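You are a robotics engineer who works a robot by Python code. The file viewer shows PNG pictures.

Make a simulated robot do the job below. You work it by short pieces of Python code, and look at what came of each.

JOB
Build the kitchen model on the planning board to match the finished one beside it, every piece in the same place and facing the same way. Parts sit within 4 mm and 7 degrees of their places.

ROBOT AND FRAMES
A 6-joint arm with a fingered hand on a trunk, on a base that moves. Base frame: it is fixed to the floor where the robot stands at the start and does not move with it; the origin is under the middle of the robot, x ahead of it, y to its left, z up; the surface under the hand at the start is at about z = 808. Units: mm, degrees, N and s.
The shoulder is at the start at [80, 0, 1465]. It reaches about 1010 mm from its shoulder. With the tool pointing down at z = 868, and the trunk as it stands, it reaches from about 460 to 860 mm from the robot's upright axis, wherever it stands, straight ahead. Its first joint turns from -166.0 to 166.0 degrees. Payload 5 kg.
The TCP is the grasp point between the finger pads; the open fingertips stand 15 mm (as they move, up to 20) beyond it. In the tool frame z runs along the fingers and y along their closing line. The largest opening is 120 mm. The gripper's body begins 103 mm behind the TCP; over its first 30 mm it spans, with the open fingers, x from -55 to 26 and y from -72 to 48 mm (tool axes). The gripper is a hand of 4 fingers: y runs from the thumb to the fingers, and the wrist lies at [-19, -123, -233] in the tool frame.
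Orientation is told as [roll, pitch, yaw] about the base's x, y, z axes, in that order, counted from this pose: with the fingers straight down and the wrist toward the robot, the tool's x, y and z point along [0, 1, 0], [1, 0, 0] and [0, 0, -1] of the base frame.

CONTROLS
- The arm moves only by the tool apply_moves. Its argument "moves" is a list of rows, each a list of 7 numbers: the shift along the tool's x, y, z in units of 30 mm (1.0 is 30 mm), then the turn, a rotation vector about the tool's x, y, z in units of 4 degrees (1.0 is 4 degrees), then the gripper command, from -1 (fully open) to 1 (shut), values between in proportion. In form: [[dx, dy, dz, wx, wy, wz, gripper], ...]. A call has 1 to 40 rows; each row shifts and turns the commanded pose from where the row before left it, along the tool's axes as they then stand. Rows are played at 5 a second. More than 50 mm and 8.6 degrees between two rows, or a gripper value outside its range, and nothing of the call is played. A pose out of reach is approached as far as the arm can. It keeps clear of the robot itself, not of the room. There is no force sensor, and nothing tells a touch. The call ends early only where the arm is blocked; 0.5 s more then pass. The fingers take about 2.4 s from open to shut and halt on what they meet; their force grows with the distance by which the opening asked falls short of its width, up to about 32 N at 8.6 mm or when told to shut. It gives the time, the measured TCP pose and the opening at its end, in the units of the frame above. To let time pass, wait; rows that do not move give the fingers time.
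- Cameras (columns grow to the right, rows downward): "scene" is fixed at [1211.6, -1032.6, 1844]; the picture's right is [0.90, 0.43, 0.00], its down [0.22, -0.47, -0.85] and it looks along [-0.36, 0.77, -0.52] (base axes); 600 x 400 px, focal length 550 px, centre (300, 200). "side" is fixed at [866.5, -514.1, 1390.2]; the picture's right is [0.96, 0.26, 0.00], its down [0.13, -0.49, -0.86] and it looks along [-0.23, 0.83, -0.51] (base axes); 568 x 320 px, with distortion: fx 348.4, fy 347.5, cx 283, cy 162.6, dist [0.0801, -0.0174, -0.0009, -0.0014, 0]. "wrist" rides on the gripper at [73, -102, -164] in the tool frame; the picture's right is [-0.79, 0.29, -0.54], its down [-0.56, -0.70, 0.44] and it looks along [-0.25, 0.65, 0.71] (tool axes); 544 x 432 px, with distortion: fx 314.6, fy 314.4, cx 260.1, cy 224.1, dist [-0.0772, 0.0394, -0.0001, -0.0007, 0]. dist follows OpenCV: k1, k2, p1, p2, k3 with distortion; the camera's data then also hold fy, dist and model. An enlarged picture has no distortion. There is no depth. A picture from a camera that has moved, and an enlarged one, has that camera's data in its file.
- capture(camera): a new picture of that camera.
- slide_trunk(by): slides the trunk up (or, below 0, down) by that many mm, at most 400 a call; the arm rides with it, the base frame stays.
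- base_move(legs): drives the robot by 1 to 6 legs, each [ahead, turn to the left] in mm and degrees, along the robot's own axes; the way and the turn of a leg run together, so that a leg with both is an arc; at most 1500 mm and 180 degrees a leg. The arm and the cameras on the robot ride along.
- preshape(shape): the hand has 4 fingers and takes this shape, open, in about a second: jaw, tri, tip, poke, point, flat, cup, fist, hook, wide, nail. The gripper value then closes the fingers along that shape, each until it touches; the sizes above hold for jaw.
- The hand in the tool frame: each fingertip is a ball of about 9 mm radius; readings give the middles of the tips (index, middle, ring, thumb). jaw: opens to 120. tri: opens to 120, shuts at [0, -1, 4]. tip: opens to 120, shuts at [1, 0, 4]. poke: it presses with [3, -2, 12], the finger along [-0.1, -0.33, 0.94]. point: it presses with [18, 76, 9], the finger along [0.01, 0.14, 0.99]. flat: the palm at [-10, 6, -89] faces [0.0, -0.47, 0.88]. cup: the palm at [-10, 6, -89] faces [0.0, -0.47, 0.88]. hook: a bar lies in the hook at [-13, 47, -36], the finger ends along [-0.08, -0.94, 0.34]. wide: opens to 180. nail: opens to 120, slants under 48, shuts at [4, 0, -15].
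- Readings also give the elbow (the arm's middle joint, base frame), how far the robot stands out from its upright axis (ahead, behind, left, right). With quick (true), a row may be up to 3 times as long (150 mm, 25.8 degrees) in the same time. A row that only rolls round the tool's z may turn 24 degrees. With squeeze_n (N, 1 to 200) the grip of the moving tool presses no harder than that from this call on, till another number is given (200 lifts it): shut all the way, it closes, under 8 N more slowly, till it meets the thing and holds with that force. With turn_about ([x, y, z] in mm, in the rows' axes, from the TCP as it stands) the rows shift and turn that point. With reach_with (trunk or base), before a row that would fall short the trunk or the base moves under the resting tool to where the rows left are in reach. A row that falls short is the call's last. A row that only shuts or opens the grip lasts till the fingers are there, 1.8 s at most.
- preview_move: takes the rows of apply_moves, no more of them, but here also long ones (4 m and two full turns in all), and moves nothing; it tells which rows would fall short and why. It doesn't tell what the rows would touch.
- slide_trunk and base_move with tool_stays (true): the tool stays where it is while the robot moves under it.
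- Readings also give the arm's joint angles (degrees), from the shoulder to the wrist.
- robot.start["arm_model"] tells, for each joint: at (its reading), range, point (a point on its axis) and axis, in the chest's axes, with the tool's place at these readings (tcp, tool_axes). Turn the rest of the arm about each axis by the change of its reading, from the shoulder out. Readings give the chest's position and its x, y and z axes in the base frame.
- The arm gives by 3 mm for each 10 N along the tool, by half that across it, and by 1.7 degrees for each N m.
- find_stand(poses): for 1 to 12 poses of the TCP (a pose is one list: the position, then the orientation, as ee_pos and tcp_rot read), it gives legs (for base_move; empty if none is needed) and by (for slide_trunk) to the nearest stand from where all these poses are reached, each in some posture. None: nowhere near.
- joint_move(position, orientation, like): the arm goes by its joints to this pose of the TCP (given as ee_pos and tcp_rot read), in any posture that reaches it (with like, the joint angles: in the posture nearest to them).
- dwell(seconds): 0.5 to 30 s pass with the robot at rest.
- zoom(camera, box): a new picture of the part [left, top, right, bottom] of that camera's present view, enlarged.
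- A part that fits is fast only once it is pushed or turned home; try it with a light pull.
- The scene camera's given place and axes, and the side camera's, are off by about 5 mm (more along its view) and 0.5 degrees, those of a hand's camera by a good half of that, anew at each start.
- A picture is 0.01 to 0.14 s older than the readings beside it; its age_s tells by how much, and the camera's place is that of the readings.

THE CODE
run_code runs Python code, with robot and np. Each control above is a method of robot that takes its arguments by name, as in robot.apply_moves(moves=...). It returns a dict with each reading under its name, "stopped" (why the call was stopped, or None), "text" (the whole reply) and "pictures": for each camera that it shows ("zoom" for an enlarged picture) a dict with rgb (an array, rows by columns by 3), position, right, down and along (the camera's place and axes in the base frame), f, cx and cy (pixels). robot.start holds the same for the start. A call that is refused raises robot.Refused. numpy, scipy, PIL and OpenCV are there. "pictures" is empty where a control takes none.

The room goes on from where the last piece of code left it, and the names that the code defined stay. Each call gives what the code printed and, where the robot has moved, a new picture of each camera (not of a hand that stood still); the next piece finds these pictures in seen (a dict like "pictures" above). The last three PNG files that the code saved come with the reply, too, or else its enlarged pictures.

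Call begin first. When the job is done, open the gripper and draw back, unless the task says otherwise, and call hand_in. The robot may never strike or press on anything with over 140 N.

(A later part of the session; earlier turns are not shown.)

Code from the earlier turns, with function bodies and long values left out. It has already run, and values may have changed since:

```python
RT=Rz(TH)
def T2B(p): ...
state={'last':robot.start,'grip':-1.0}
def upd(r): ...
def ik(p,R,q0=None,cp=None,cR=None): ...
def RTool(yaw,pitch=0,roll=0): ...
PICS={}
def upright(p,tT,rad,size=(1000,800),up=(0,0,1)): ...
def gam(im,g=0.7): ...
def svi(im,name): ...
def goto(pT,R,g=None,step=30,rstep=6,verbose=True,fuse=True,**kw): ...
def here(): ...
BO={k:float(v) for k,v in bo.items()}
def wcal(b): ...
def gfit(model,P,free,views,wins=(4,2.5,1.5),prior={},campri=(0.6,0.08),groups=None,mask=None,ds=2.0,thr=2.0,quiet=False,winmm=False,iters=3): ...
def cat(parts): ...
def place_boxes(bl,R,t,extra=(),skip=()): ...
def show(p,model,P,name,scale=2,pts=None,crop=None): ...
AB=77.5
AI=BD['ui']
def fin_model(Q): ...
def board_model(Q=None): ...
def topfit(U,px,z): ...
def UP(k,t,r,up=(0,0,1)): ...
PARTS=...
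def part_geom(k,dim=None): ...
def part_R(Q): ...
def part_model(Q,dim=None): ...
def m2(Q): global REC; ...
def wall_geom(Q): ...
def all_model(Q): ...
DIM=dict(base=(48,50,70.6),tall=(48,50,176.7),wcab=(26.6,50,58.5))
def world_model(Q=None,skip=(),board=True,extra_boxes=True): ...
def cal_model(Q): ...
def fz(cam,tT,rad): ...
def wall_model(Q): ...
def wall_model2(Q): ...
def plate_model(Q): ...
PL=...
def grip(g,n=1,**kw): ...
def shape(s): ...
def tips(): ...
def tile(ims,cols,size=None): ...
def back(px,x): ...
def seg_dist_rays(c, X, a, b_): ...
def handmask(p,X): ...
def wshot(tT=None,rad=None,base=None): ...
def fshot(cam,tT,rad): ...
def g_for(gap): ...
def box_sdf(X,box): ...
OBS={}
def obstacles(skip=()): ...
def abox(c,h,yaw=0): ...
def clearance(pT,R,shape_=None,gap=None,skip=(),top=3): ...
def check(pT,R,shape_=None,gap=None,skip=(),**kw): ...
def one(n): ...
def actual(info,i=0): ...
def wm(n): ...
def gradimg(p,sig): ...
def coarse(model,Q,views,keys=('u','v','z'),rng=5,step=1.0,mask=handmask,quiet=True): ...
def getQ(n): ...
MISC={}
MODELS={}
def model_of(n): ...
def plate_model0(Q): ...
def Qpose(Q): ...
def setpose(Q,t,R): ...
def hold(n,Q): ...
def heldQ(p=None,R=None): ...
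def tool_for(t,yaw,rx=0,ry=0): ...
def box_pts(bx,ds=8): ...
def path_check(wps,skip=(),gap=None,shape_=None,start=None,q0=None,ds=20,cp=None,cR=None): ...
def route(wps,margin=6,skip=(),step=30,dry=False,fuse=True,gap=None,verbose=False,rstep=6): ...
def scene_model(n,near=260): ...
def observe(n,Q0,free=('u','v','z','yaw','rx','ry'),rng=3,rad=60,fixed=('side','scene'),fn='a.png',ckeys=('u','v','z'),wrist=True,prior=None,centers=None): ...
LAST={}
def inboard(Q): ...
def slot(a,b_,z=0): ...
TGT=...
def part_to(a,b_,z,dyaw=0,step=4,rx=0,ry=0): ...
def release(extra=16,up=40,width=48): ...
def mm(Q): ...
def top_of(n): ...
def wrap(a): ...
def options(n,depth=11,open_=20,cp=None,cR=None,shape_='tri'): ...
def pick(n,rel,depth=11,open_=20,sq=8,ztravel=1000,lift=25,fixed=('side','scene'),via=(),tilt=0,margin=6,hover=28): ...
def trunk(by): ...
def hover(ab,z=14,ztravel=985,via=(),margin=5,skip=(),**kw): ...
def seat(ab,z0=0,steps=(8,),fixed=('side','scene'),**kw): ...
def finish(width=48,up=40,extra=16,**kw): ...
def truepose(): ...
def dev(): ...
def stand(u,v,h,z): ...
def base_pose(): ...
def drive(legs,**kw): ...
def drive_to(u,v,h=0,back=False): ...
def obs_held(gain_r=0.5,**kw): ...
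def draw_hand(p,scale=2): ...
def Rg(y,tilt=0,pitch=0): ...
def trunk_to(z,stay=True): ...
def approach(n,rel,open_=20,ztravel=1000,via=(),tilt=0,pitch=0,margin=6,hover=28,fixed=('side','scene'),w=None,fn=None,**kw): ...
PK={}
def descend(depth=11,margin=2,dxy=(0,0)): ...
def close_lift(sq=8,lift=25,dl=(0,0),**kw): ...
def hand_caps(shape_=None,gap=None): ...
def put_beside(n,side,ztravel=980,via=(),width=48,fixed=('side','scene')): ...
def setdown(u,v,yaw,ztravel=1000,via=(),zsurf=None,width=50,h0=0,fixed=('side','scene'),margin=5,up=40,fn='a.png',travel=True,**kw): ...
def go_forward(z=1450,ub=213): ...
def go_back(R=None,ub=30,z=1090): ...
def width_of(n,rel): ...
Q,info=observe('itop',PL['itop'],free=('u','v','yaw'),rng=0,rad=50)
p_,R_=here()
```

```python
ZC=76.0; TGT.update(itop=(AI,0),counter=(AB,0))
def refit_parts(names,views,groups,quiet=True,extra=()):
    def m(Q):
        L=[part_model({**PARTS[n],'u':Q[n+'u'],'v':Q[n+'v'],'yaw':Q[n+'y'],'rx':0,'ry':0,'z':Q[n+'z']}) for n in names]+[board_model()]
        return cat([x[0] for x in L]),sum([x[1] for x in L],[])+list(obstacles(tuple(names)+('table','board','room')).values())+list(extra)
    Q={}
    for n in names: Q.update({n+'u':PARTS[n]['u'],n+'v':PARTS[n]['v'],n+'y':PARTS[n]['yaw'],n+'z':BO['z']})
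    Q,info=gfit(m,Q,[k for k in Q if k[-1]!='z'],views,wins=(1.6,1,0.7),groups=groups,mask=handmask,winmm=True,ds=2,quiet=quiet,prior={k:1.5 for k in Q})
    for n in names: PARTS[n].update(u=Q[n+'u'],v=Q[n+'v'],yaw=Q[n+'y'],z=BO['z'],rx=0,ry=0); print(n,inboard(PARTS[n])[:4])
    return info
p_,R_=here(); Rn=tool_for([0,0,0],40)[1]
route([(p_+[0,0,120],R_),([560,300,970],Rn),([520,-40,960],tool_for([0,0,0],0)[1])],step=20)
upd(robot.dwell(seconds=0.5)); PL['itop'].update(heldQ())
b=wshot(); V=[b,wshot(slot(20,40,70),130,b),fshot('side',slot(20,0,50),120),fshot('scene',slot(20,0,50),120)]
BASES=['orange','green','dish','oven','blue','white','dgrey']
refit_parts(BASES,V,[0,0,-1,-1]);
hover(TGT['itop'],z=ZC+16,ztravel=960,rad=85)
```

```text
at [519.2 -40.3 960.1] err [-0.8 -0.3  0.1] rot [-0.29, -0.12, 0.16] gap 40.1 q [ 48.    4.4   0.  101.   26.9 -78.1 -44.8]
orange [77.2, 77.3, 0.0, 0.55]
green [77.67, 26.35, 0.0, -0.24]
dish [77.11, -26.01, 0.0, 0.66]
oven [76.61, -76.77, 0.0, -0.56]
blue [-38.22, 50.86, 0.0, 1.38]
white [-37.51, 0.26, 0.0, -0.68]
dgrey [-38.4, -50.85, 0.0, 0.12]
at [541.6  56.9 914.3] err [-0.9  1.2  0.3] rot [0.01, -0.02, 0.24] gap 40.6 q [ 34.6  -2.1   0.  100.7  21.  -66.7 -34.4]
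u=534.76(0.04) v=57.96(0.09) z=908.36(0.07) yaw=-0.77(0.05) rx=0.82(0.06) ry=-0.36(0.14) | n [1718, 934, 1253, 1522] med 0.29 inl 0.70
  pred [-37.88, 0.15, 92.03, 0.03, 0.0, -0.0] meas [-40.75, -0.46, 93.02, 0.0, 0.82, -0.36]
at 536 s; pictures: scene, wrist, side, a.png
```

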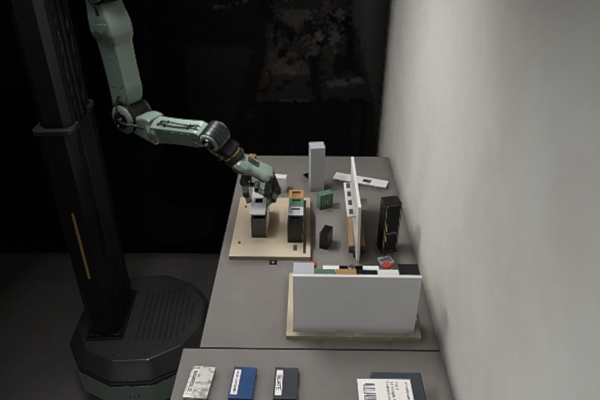

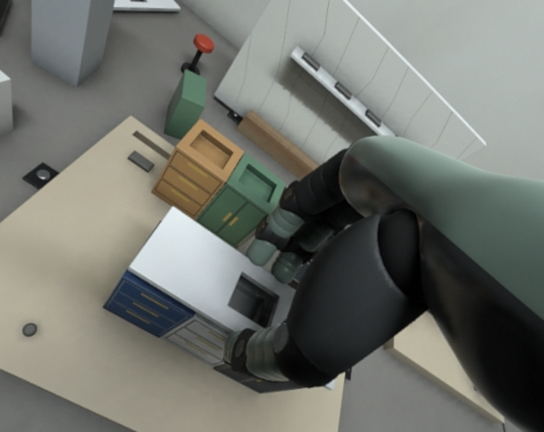

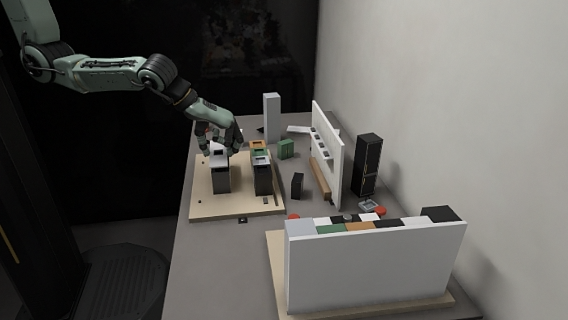

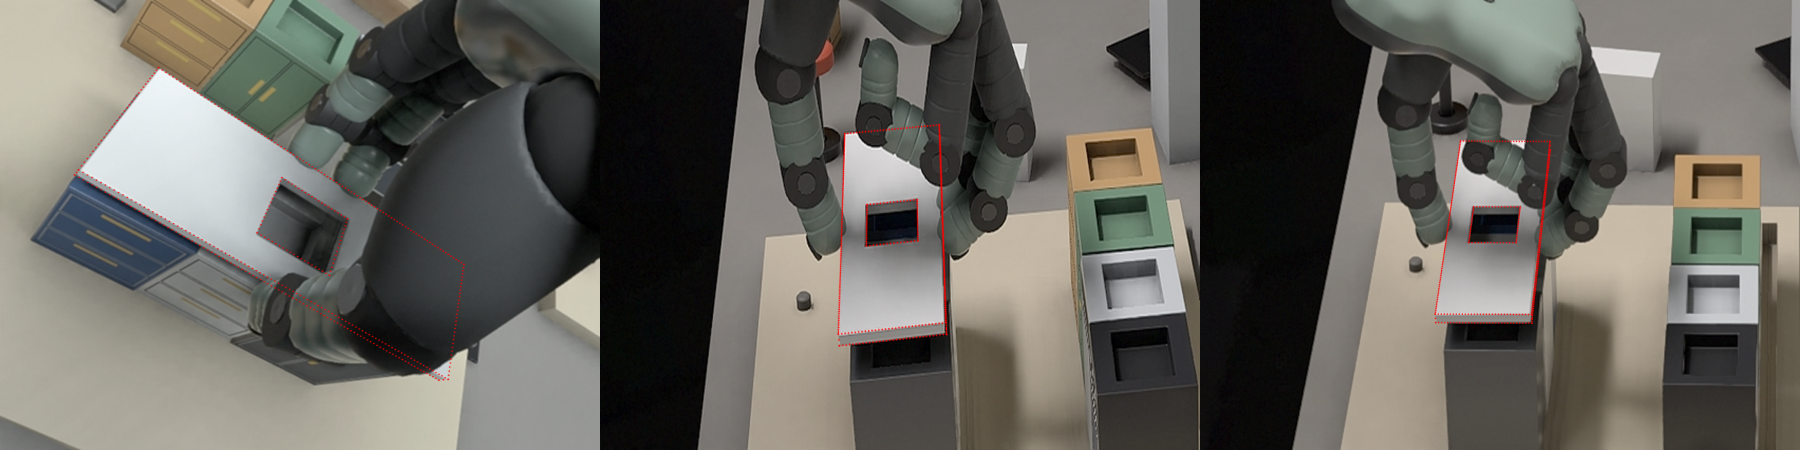

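```python
tgt=(-38.2,0.0)
part_to(*tgt,ZC+9); Q=obs_held(rng=2,rad=85,fn=None)
part_to(*tgt,ZC+6.5); Q=obs_held(rng=2,rad=85,fn=None)
part_to(*tgt,ZC+2,step=2); Q=obs_held(rng=2,rad=85)
```

```text
u=537.71(0.04) v=58.22(0.09) z=900.48(0.07) yaw=-0.97(0.05) rx=0.18(0.07) ry=-0.30(0.14) | n [1623, 876, 1238, 1518] med 0.30 inl 0.70
  pred [-38.2, 0.0, 85.0, 0.0, 0.0, 0.0] meas [-37.81, -0.16, 85.14, -0.2, 0.18, -0.3]
u=536.82(0.04) v=58.25(0.09) z=898.24(0.07) yaw=-0.48(0.05) rx=0.20(0.06) ry=-0.44(0.18) | n [1646, 842, 1242, 1516] med 0.28 inl 0.70
  pred [-38.2, 0.0, 82.5, 0.0, 0.0, 0.0] meas [-38.69, -0.14, 82.89, 0.29, 0.2, -0.44]
u=537.78(0.04) v=58.06(0.09) z=893.36(0.08) yaw=-0.52(0.05) rx=0.01(0.07) ry=0.10(0.14) | n [1624, 804, 1239, 1489] med 0.28 inl 0.71
  pred [-38.2, 0.0, 78.0, 0.0, 0.0, 0.0] meas [-37.74, -0.31, 78.02, 0.25, 0.01, 0.1]
at 540 s; pictures: scene, wrist, side, a.png
```

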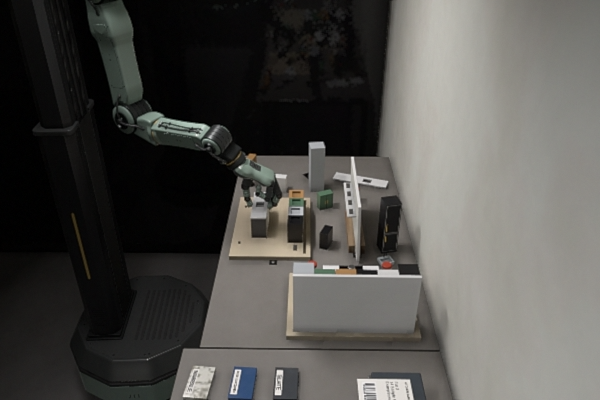

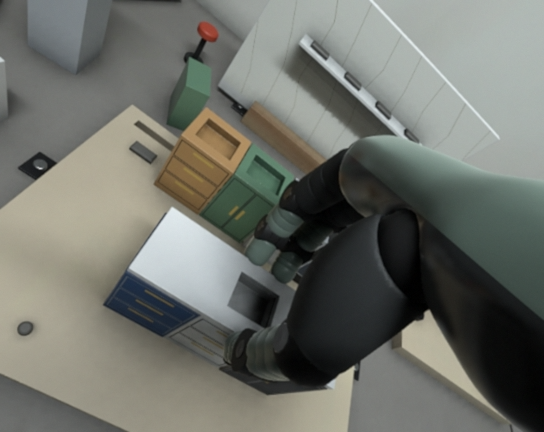

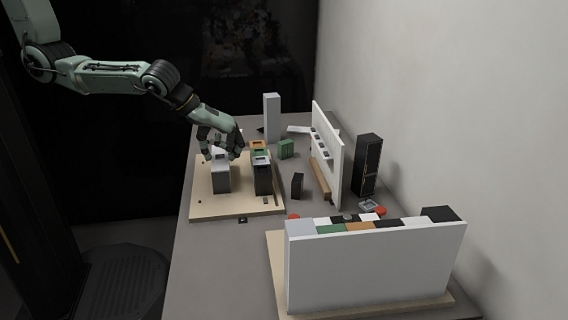

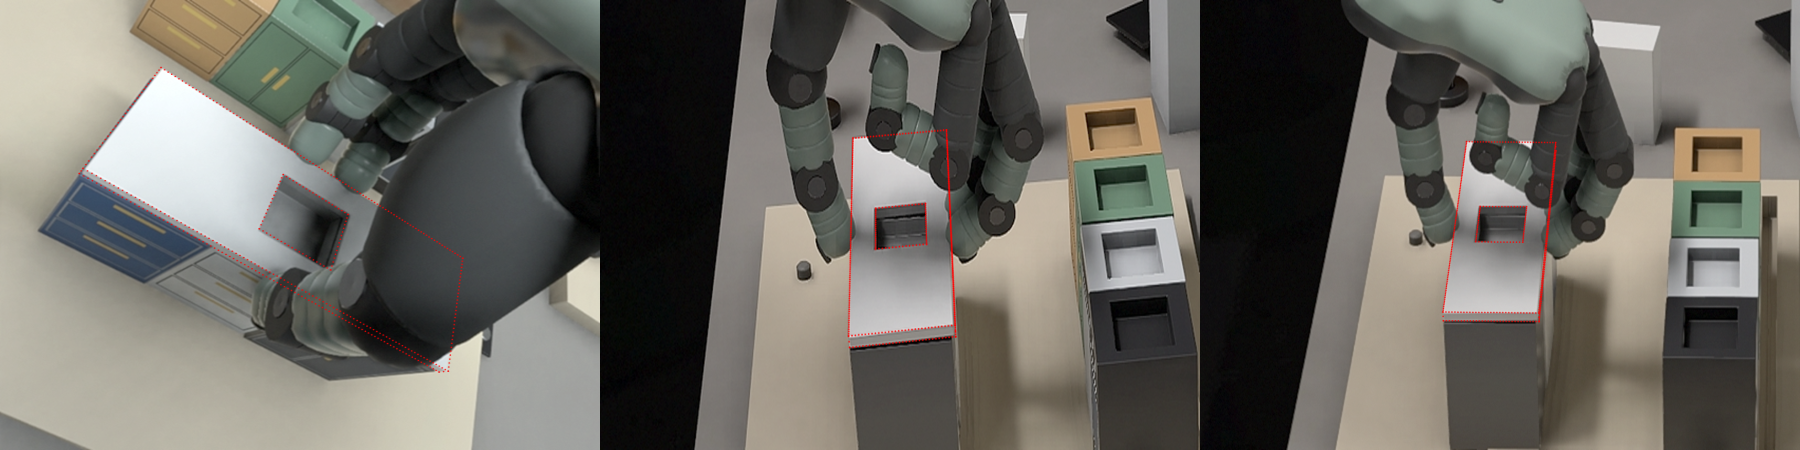

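```python
part_to(*tgt,ZC-0.5,step=2); Q=obs_held(rng=1,rad=85,fn=None)
finish(50,extra=26,rad=85)
```

```text
u=537.08(0.05) v=58.00(0.09) z=891.62(0.07) yaw=-0.62(0.06) rx=-0.13(0.07) ry=0.09(0.20) | n [1596, 739, 1210, 1477] med 0.27 inl 0.72
  pred [-38.2, 0.0, 75.5, 0.0, 0.0, 0.0] meas [-38.43, -0.39, 76.28, 0.15, -0.13, 0.09]
u=537.01(0.03) v=58.34(0.09) z=891.54(0.07) yaw=-0.69(0.04) rx=-0.14(0.04) ry=0.82(0.19) | n [1852, 958, 1408, 1603] med 0.27 inl 0.72
final itop [-38.51, -0.04, 76.2, 0.08, -0.14, 0.82] (-37.764501688712684, 0)
at 544 s; pictures: scene, wrist, side, a.png
```

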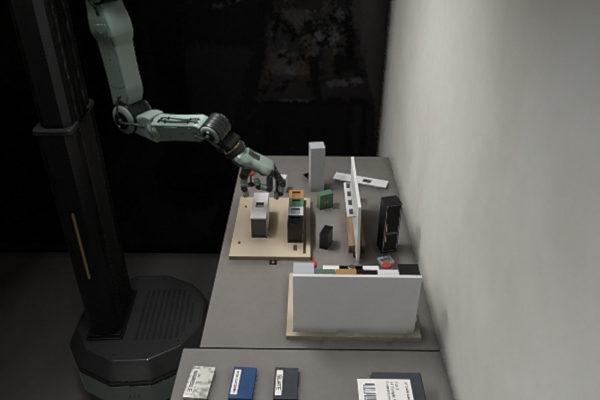

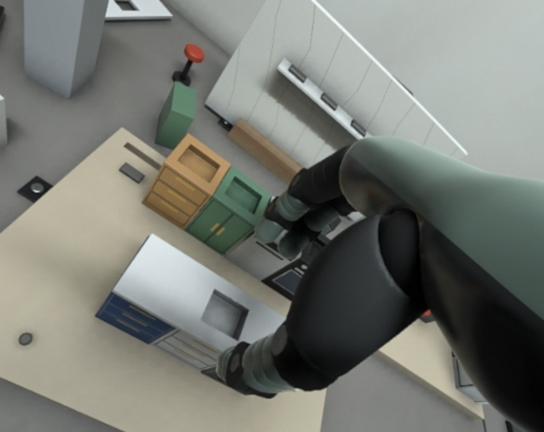

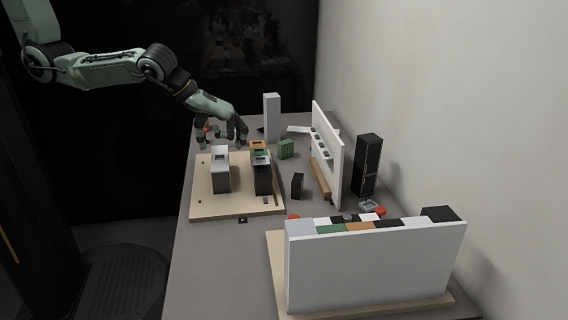

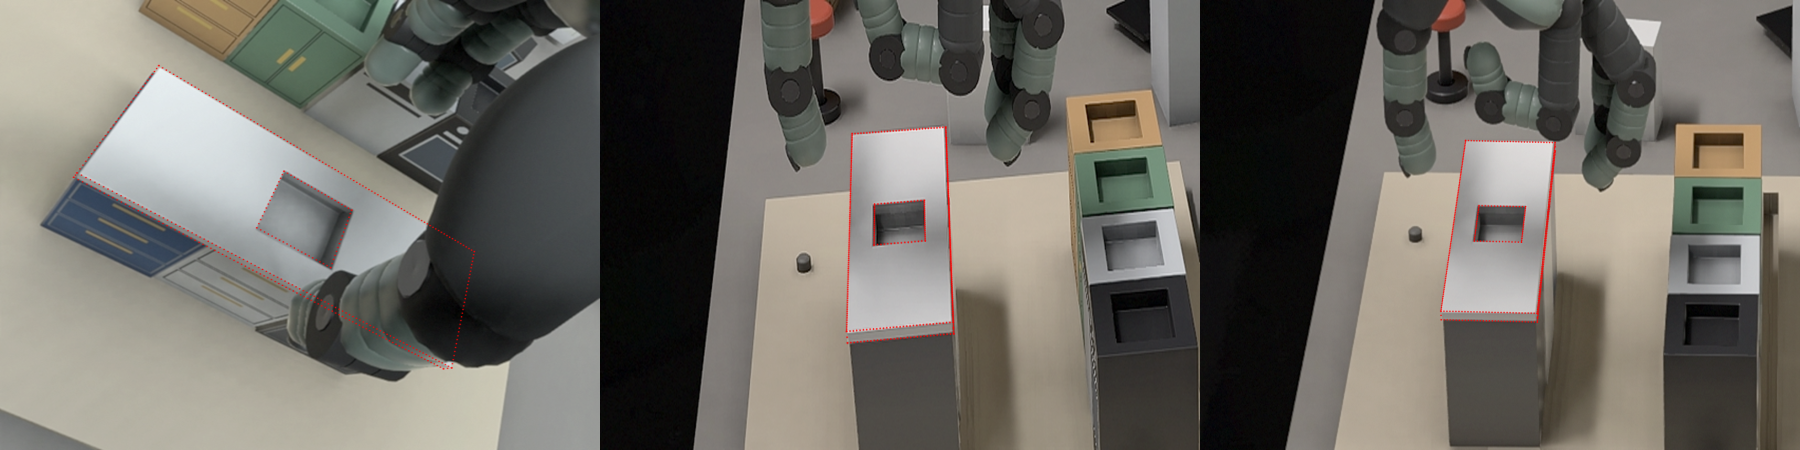

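```python
Q=PL['counter']
for st in [(213,234,2.8,1480),(213,234,2.8,1400),(260,234,2.8,1545),(260,234,2.8,1480),(213,234,20,1450),(120,234,2.8,1350)]:
    for y in(-109.55,70.45):
        p=np.array([Q['u'],Q['v'],814]); R=RTool(y); s=stand(*st)
        q,e,pts=ik(T2B(p),R,[-30,45,0,40,-30*np.sign(-y),-90,-y],**s); q2,e2,_=ik(T2B(p+[0,0,30]),R,q,**s)
        print(st,y,q,round(e,1),round(e2,1),q2[5].round(),clearance(p,R,'tri',64,('counter','table')))
```

```text
(213, 234, 2.8, 1480) -109.55 [-18.8  51.3   0.   11.9 -26.7 -84.9 137.9] 36.3 24.3 -88.0 [(8.2, 'room', 21), (49.7, 'stool2', 4), (88.1, 'tgrey', 16)]
(213, 234, 2.8, 1480) 70.45 [  2.3  33.2   0.   43.8  37.7 -67.7 -81.8] 0.0 0.0 -73.0 [(21.8, 'tgrey', 21), (31.8, 'wall0', 19), (65.3, 'stool2', 2)]
(213, 234, 2.8, 1400) -109.55 [-19.   56.8   0.   11.9 -26.9 -93.8 135.5] 5.9 0.0 -103.0 [(8.2, 'room', 21), (49.7, 'stool2', 4), (88.1, 'tgrey', 16)]
(213, 234, 2.8, 1400) 70.45 [  2.3  29.9   0.   63.3  34.9 -80.7 -71.9] 0.0 0.0 -85.0 [(21.8, 'tgrey', 21), (31.8, 'wall0', 19), (65.3, 'stool2', 2)]
(260, 234, 2.8, 1545) -109.55 [-20.3  45.6   0.   11.9 -26.2 -80.2 141.6] 38.8 24.6 -84.0 [(8.2, 'room', 21), (49.7, 'stool2', 4), (88.1, 'tgrey', 16)]
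(260, 234, 2.8, 1545) 70.45 [  2.3  28.5   0.   40.4  40.1 -61.3 -87.4] 0.0 0.0 -67.0 [(21.8, 'tgrey', 21), (31.8, 'wall0', 19), (65.3, 'stool2', 2)]
(260, 234, 2.8, 1480) -109.55 [-20.6  49.9   0.   11.9 -26.1 -87.9 139.8] 9.1 0.0 -97.0 [(8.2, 'room', 21), (49.7, 'stool2', 4), (88.1, 'tgrey', 16)]
(260, 234, 2.8, 1480) 70.45 [  2.3  23.4   0.   60.4  36.2 -73.1 -77.4] 0.0 0.0 -78.0 [(21.8, 'tgrey', 21), (31.8, 'wall0', 19), (65.3, 'stool2', 2)]
(213, 234, 20, 1450) -109.55 [  0.3  53.2   0.   11.9 -27.7 -87.7 135.5] 21.7 10.4 -91.0 [(8.2, 'room', 21), (49.7, 'stool2', 4), (88.1, 'tgrey', 16)]
(213, 234, 20, 1450) 70.45 [ 21.8  32.3   0.   50.7  36.6 -73.8 -79.9] 0.0 0.0 -79.0 [(21.8, 'tgrey', 21), (31.8, 'wall0', 19), (65.3, 'stool2', 2)]
(120, 234, 2.8, 1350) -109.55 [-16.3  62.5   0.   11.9 -28.  -91.9 130.9] 49.0 41.0 -95.0 [(8.2, 'room', 21), (49.7, 'stool2', 4), (88.1, 'tgrey', 16)]
(120, 234, 2.8, 1350) 70.45 [  2.4  49.9   0.   34.7  36.1 -73.7 -77.1] 0.0 0.0 -79.0 [(21.8, 'tgrey', 21), (31.8, 'wall0', 19), (65.3, 'stool2', 2)]
at 544 s; pictures: none, as the robot has not moved
```

```python
def circ_edges(r,z,n=20,c=(0,0),mode='top'):
    P=[np.array([c[0]+r*np.cos(a),c[1]+r*np.sin(a),z]) for a in np.linspace(0,2*np.pi,n+1)]; k=1/np.cos(np.pi/n)**.66
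    P=[np.r_[(p[:2]-c)*k+c,z] for p in P]; E=[]
    for a,b_ in zip(P[:-1],P[1:]):
        nr=np.r_[((a+b_)/2)[:2]-c,0]; nr/=np.linalg.norm(nr)
        E.append((a,b_,{'top':[np.array([0,0,1.])],'near':[nr],'far':[-nr]}[mode]))
    return E
def edge_samples(E,ds=2.0,margin=1.5):
    out=[]
    for k,(A,B,ns) in enumerate(E):
        L=np.linalg.norm(B-A); mg=min(margin,L*0.25); n=max(1,int((L-2*mg)/ds))
        for t in (mg+(np.arange(n)+.5)*(L-2*mg)/n)/L: out.append((k,t))
    out=np.array(out); return out[:,0].astype(int),out[:,1]
def hob_model(Q):
    R=part_R(Q);t=Qpose(Q)[0]
    a,b_=place_boxes([([-Q['d']/2,-Q['w']/2,-Q['t']],[Q['d']/2,Q['w']/2,0])],R,t,circ_edges(Q['pr'],Q['ph'],c=np.array([Q['pa'],Q['pb']])),skip=('vert',))
    return a,b_+[(t+R@[0,0,Q['ph']/2],R,np.array([Q['pr']*.95,Q['pr']*.95,Q['ph']/2]))]
MODELS['hob']=hob_model; MISC['hob']=dict(u=714.7,v=406.3,z=806.8,yaw=-59,d=41.5,w=66,t=1.8,pr=9,ph=14.5,pa=0,pb=0,rx=0,ry=0); del OBS['hob']
_ob=obstacles
def obstacles(skip=()):
    O=_ob(skip)
    for n,Q in MISC.items():
        if n not in skip:
            for i,b_ in enumerate(MODELS[n](Q)[1]): O[n+'_%d'%i]=b_
    return O
p_,R_=here(); route([(np.r_[p_[:2],1000],R_),([600,350,1000],RTool(-20)),([640,420,900],RTool(-40))]); upd(robot.dwell(seconds=0.5))
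b=wshot(); z=wshot([714.7,406.3,810],45,b); svi(gam(upright(z,[714.7,406.3,810],42)['rgb'],0.5),'b.png')
V=[z,wcal(PICS['l1z']),wcal(PICS['l2z']),fshot('side',[714,406,810],40),fshot('scene',[714,406,810],40),b]
m,m1=scene_model('hob')
Q,info=gfit(m,MISC['hob'],['u','v','z','yaw','d','w','t','pr','ph','pa','pb'],V,wins=(2,1.2,0.8),groups=[0,1,2,-1,-1,0],mask=handmask,winmm=True,ds=1.5,prior={k:2 for k in MISC['hob']})
svi(tile([show(info['cams'][i],m1,Q,None) for i in(0,3)],2,(800,600)),'a.png')
```

```text
at [640.9 422.3 899.8] err [ 0.9  2.3 -0.2] rot [-0.14, -0.01, -0.1] gap 78.3 q [-28.2  17.6   0.   73.6 -35.4 -79.8  73.9]
u=714.81(0.12) v=406.67(0.10) z=807.30(0.14) yaw=-59.93(0.09) d=40.42(0.16) w=66.48(0.16) t=4.78(0.12) pr=9.19(0.10) ph=13.95(0.44) pa=0.48(0.30) pb=0.19(0.14) | n [152, 707, 490, 873, 997, 339] med 0.27 inl 0.68
at 550 s; pictures: scene, wrist, side, b.png, a.png
```

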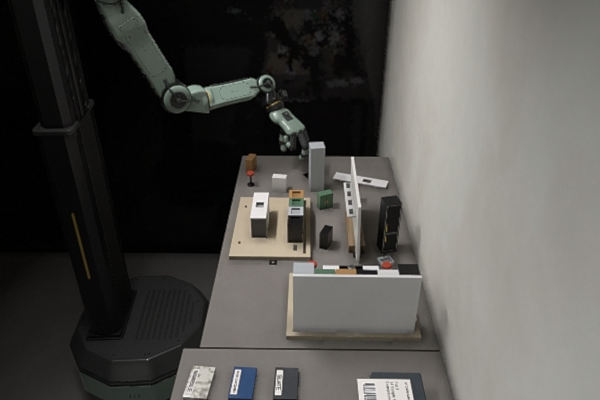

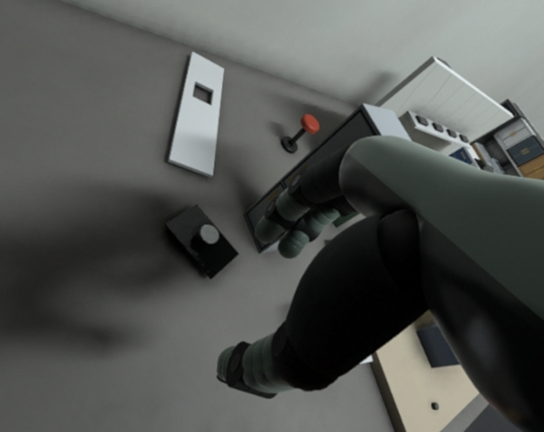

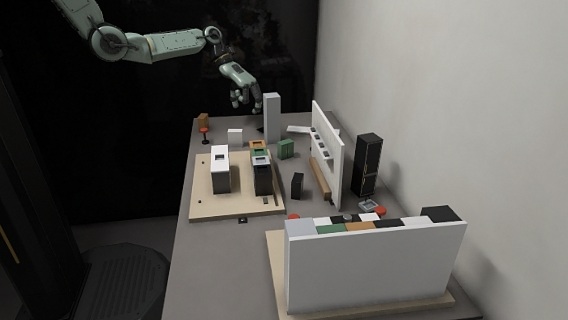

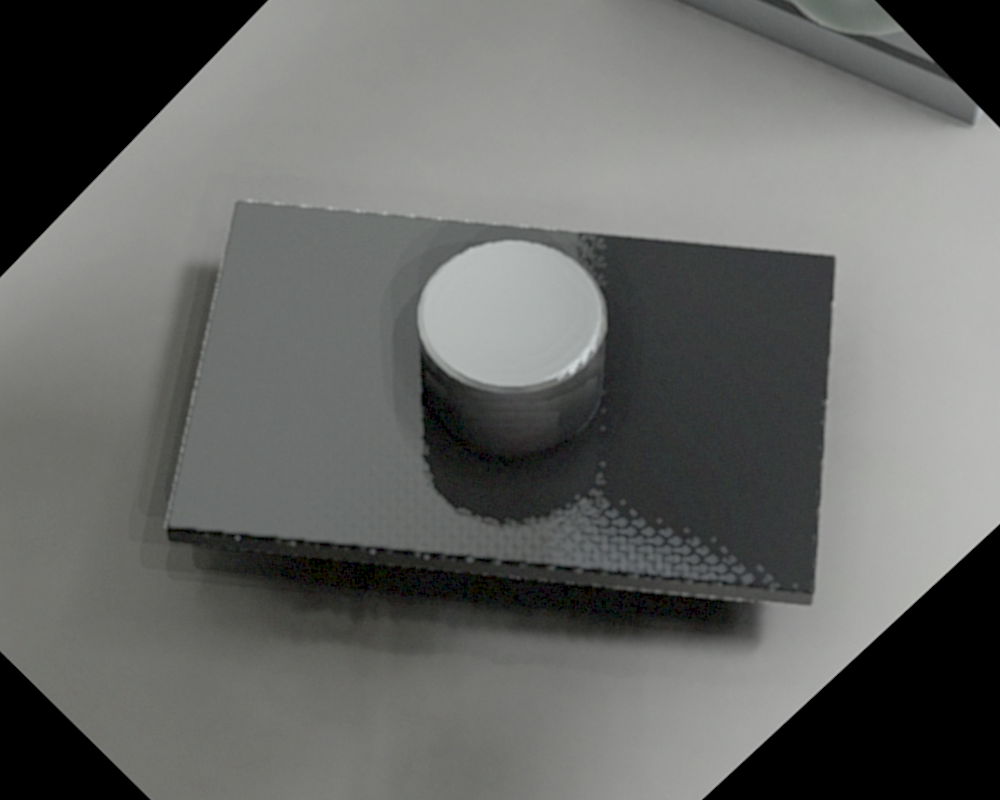

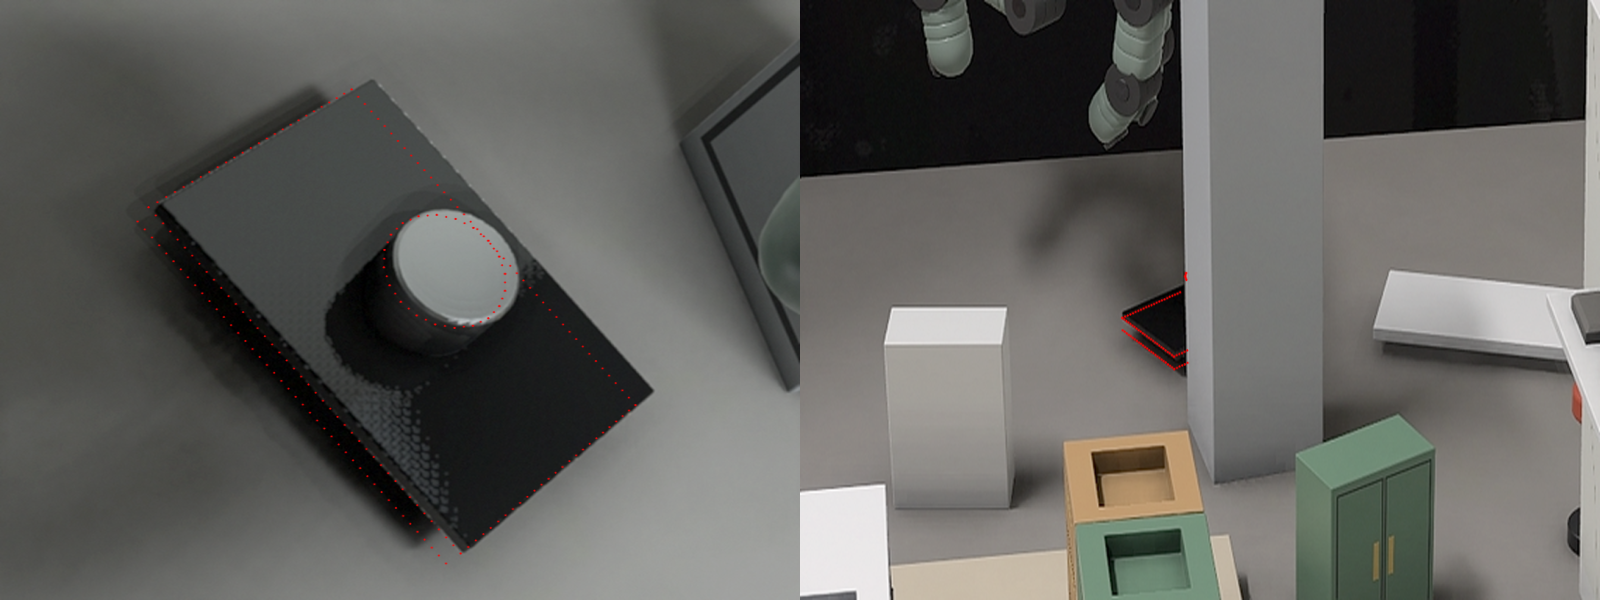

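```python
Q0=dict(MISC['hob'],z=810,t=2,ph=12,u=715,v=406)
Q0=coarse(m1,Q0,V[:5],rng=3,step=0.5,quiet=False)
Q,info=gfit(m,Q0,['u','v','z','yaw','d','w','t','pr','ph','pa','pb'],V,wins=(1.2,0.8,0.6),groups=[0,1,2,-1,-1,0],mask=handmask,winmm=True,ds=1.5,prior={k:2 for k in MISC['hob']})
svi(tile([show(info['cams'][i],m1,Q,None) for i in(0,3)],2,(800,600)),'a.png')
```

```text
coarse [-0.5 -1.5  1. ] 241.9 145.8
u=714.53(0.14) v=404.73(0.11) z=810.72(0.15) yaw=-59.78(0.08) d=42.29(0.08) w=66.72(0.20) t=0.02(0.07) pr=9.35(0.08) ph=12.64(0.37) pa=0.22(0.26) pb=0.33(0.14) | n [223, 752, 490, 872, 996, 391] med 0.29 inl 0.69
at 550 s; pictures: a.png
```

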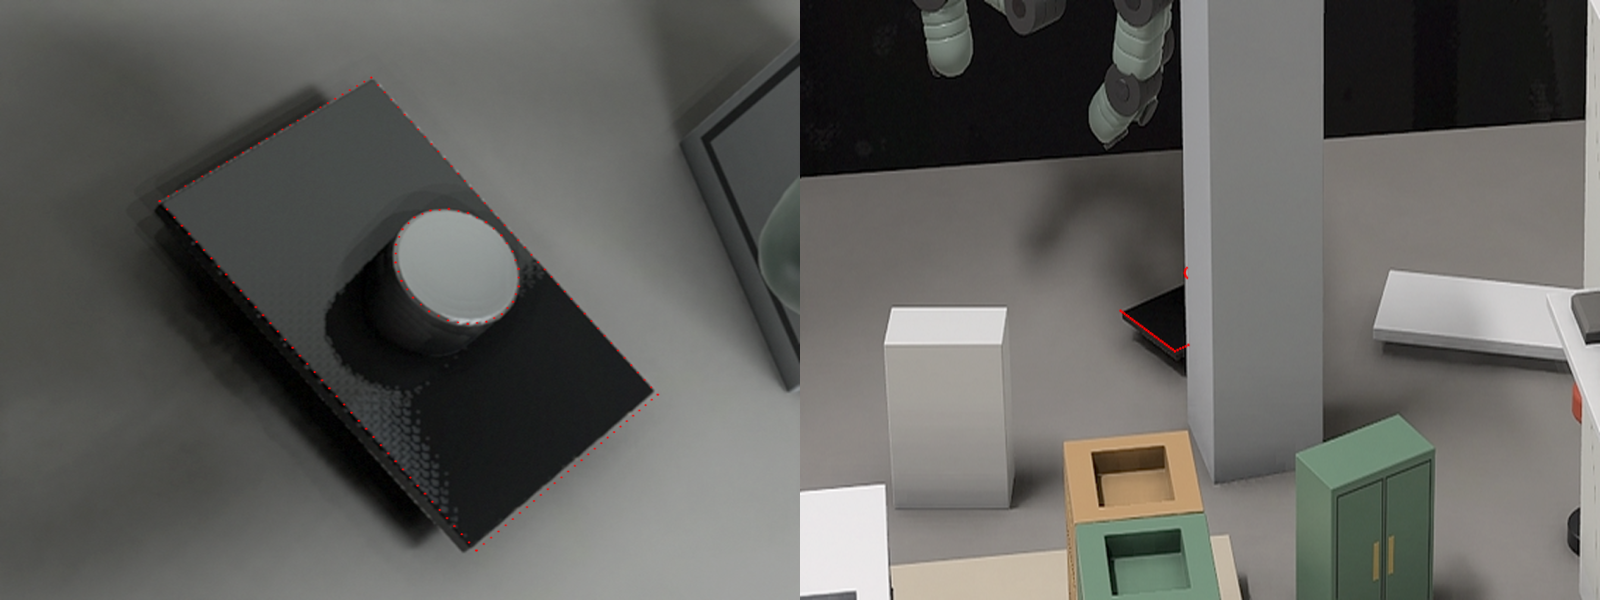

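```python
MISC['hob'].update(u=Q['u']+0.2,v=Q['v']+0.4,z=810.8,yaw=Q['yaw'],d=42.2,w=65.8,t=2,pr=9.3,ph=12.6,pa=0,pb=0); H=MISC['hob']
for y in(-60,-40,-20,0,15,30,45,60,90,120):
    p=np.array([H['u'],H['v'],826]); q,e,_=ik(T2B(p),RTool(y)); yf=wrap(y-H['yaw']); yf=yf if abs(yf)<100 else wrap(yf+180)
    q2,e2,_=ik(T2B(slot(AI,0,110)),RTool(yf))
    print(y,q,round(e,1),clearance(p,RTool(y),'tri',34,('hob','table')),'| final',round(yf),q2[5].round(),round(e2,1))
```

```text
-60 [-24.2  45.3   0.   11.9 -42.5 -61.3 109.2] 12.5 [(-2.8, 'tgrey', 7), (39.8, 'counter', 4), (82.7, 'wwhite', 11)] | final 0 -69.0 0.0
-40 [-22.7  33.1   0.   35.2 -40.1 -58.1  84.3] 0.0 [(3.6, 'tgrey', 16), (33.6, 'counter', 4), (89.0, 'wwhite', 10)] | final 20 -79.0 0.0
-20 [-19.5  25.3   0.   48.7 -32.1 -49.6  58.1] 0.0 [(5.3, 'tgrey', 16), (34.5, 'counter', 4), (91.2, 'wwhite', 10)] | final 40 -89.0 0.0
0 [-15.   22.1   0.   53.9 -16.1 -41.5  26.6] 0.0 [(8.2, 'tgrey', 17), (33.6, 'counter', 7), (90.1, 'wwhite', 2)] | final 60 -99.0 0.0
15 [-11.4  22.2   0.   53.8   0.8 -39.   -1.3] 0.0 [(0.8, 'tgrey', 17), (35.6, 'counter', 7), (81.1, 'wwhite', 2)] | final 75 -106.0 0.0
30 [ -8.   24.4   0.   50.3  17.8 -40.6 -29.2] 0.0 [(-11.1, 'tgrey', 18), (40.1, 'counter', 7), (75.2, 'wwhite', 2)] | final 90 -111.0 0.0
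45 [ -5.2  28.8   0.   42.8  30.9 -44.9 -54. ] 0.0 [(-22.8, 'tgrey', 18), (47.0, 'counter', 7), (73.5, 'wwhite', 2)] | final -75 -85.0 0.0
60 [ -3.2  37.1   0.   27.6  40.5 -48.6 -77.2] 0.0 [(-28.6, 'tgrey', 18), (55.0, 'counter', 11), (76.1, 'wwhite', 2)] | final -60 -76.0 0.0
90 [  -2.5   46.5    0.    11.9   42.7  -58.3 -107.3] 33.4 [(-29.1, 'tgrey', 18), (65.1, 'counter', 10), (92.2, 'wwhite', 2)] | final -30 -64.0 0.0
120 [  -4.3   48.7    0.    11.9   34.4  -70.5 -126.7] 69.7 [(-16.0, 'tgrey', 18), (53.6, 'counter', 0), (94.0, 'wall0', 19)] | final 0 -69.0 0.0
at 550 s; pictures: none, as the robot has not moved
```

```python
def top_of(n):
    Q=getQ(n); return Q['z']+(DIM[Q['k']][2] if n in PARTS else Q.get('ph',Q.get('top',0)))
route([([640,420,1000],RTool(-30))])
approach('hob',55,open_=14,w=19,ztravel=1000,tilt=-3,hover=25,fn='a.png',rad=50,margin=5)
```

```text
at [ 641.9  420.1 1001.6] err [1.9 0.1 1.6] rot [-0.05, -0.09, -0.3] gap 78.3 q [-26.6  15.8   0.   93.5 -31.3 -88.7  54.7]
at [715.2 402.7 849.4] err [ 0.5 -2.5  1. ] rot [-0.08, 0.21, -0.12] gap 33.9 q [-17.3  22.3   0.   58.  -22.7 -49.3  34.1]
u=714.90(0.13) v=403.90(0.17) yaw=-59.27(0.12) | n [233, 119, 877, 1046] med 0.37 inl 0.59
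moved by [ 0.2 -1.2  0.5] off [-0.2 -3.6  0.1]
at 557 s; pictures: scene, wrist, side, a.png
```

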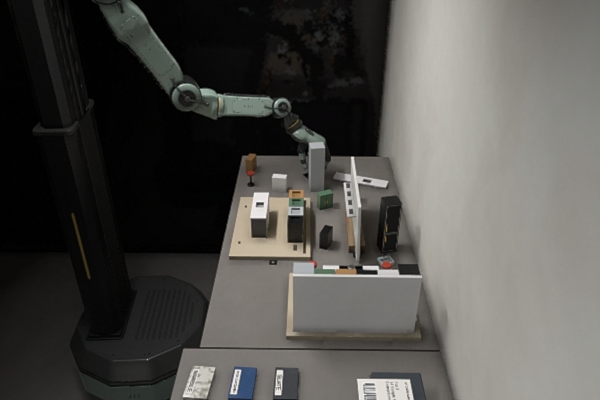

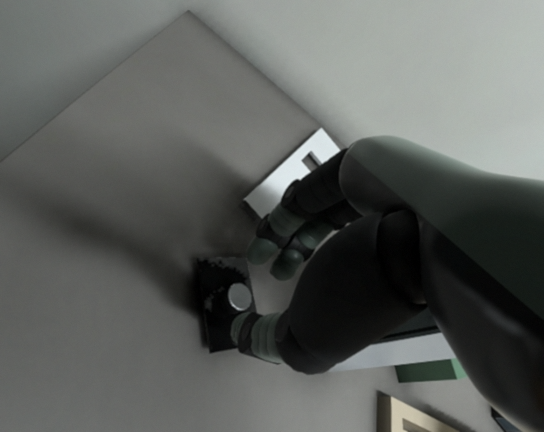

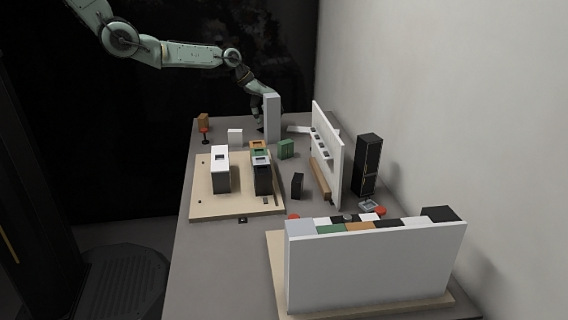

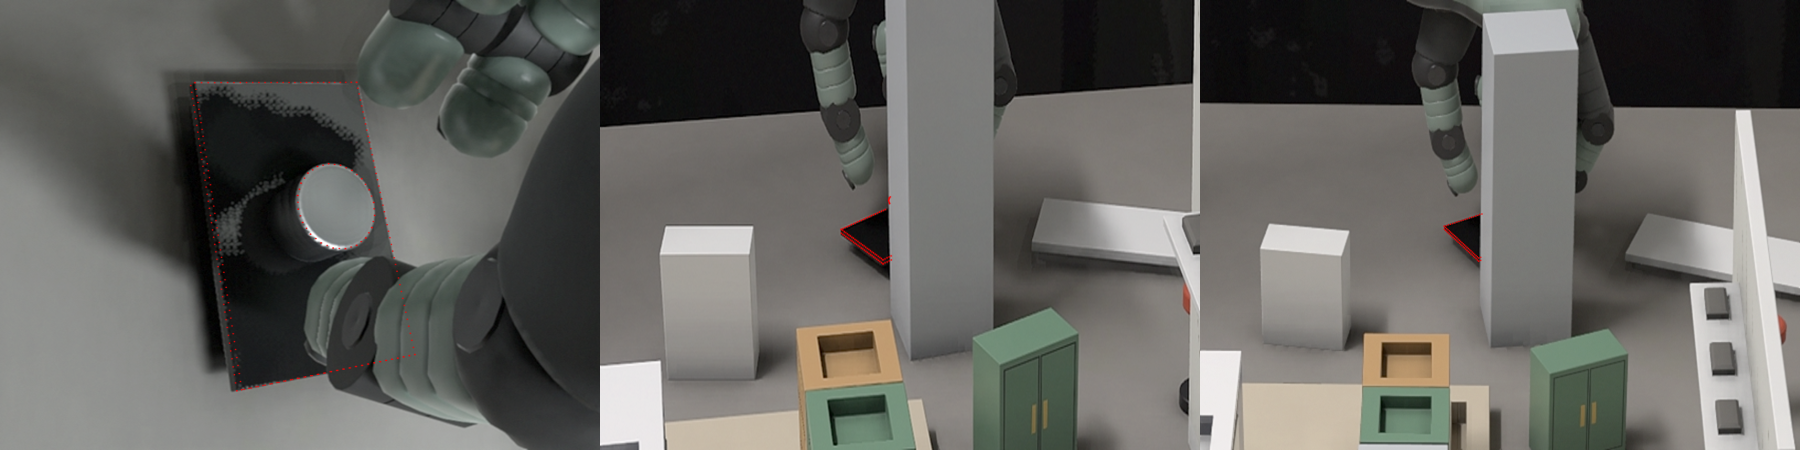

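```python
H=MISC['hob']; R=Rg(wrap(H['yaw']+55),-2,0)
pg=np.array([H['u'],H['v'],827.5])-PK['off']*[1,0.9,1]-(RT.T@R)[:,1]*1.0
route([(pg+[0,0,12],R),(pg,R)],margin=-1,step=6,fuse=False); upd(robot.dwell(seconds=0.5))
Q,info=observe('hob',H,free=('u','v','yaw'),ckeys=('u','v'),rng=2,rad=45); pa,Ra=actual(info); print(pa,(RT.T@Ra).T@(np.array([Q['u'],Q['v'],Q['z']+12.6])-pa),tips().tolist())
```

```text
at [714.4 407.1 828.3] err [ 0.3 -0.1  0.9] rot [-0.19, 0.21, 0.27] gap 33.9 q [-17.2  23.4   0.   52.6 -22.8 -44.6  35.1]
u=713.79(0.19) v=405.40(0.29) yaw=-59.70(0.11) | n [180, 111, 865, 1033] med 0.38 inl 0.59
[714.1 406.7 828.4] [-1.1 -0.2  5. ] [[10.6, 25.2, 4.0], [-11.4, 25.6, 3.5], [-32.7, -8.4, -64.8], [-0.3, -27.0, 3.7]]
at 559 s; pictures: scene, wrist, side, a.png
```

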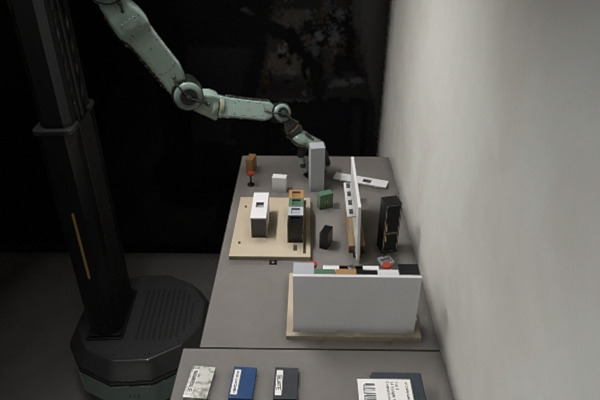

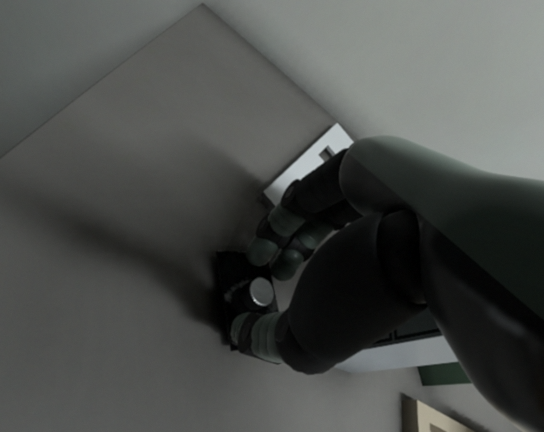

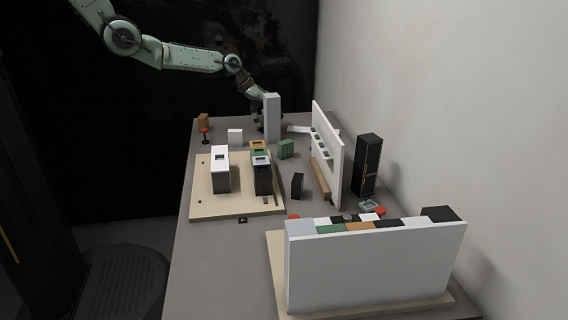

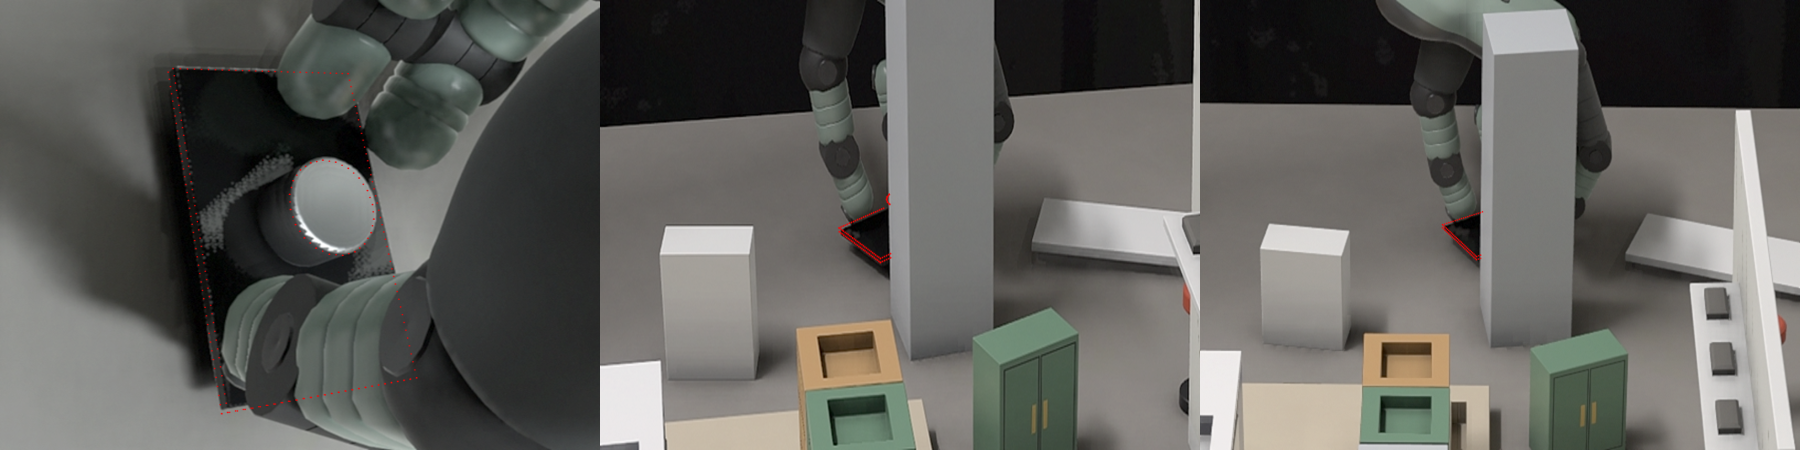

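```python
H.update(Q); p_,R_=here(); goto(p_+[0,0,-2.6]-(RT.T@R_)[:,0]*0.9,R_,fuse=False); upd(robot.dwell(seconds=0.5))
Q,info=observe('hob',H,free=('u','v','yaw'),ckeys=('u','v'),rng=1,rad=45,fn=None); pa,Ra=actual(info); print(pa,(RT.T@Ra).T@(np.array([Q['u'],Q['v'],Q['z']+12.6])-pa))
grip(1,squeeze_n=5); r=grip(1,3); print(r['finger_gap'],tips().tolist())
hold('hob',H); p_,R_=here(); goto(p_+[0,0,12],R_,step=4,fuse=False); upd(robot.dwell(seconds=1)); print(tips().tolist())
obs_held(gain_r=1,rng=3,rad=45)
```

```text
at [713.  406.2 827. ] err [-1.  -0.1  2.1] rot [-0.19, 0.11, 0.27] gap 34.0 q [-17.1  23.3   0.   52.2 -22.9 -44.1  35.3]
u=714.62(0.19) v=405.56(0.30) yaw=-59.17(0.11) | n [161, 96, 868, 1027] med 0.36 inl 0.61
[713.4 405.5 826.5] [0.3 1.2 3. ]
8.6 [[11.1, 11.7, 4.5], [-10.5, 14.2, 4.5], [-33.0, -7.2, -72.8], [0.8, -16.4, 4.2]]
at [712.  406.5 836.8] err [-2.   0.2 -0.1] rot [-0.1, 0.01, 0.17] gap 8.5 q [-17.2  22.5   0.   55.4 -22.2 -46.1  34.3]
[[11.1, 11.7, 4.5], [-10.5, 14.2, 4.5], [-32.8, -7.6, -74.3], [0.8, -16.4, 4.2]]
u=713.89(0.16) v=405.04(0.36) z=819.85(0.29) yaw=-58.94(0.29) rx=0.39(0.50) ry=0.23(0.36) | n [155, 66, 855, 1000] med 0.34 inl 0.61
  pred [133.6, 349.36, 7.46, -58.93, 0.0, 0.0] meas [133.7, 349.0, 4.51, -58.17, 0.39, 0.23]
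at 564 s; pictures: scene, wrist, side, a.png
```

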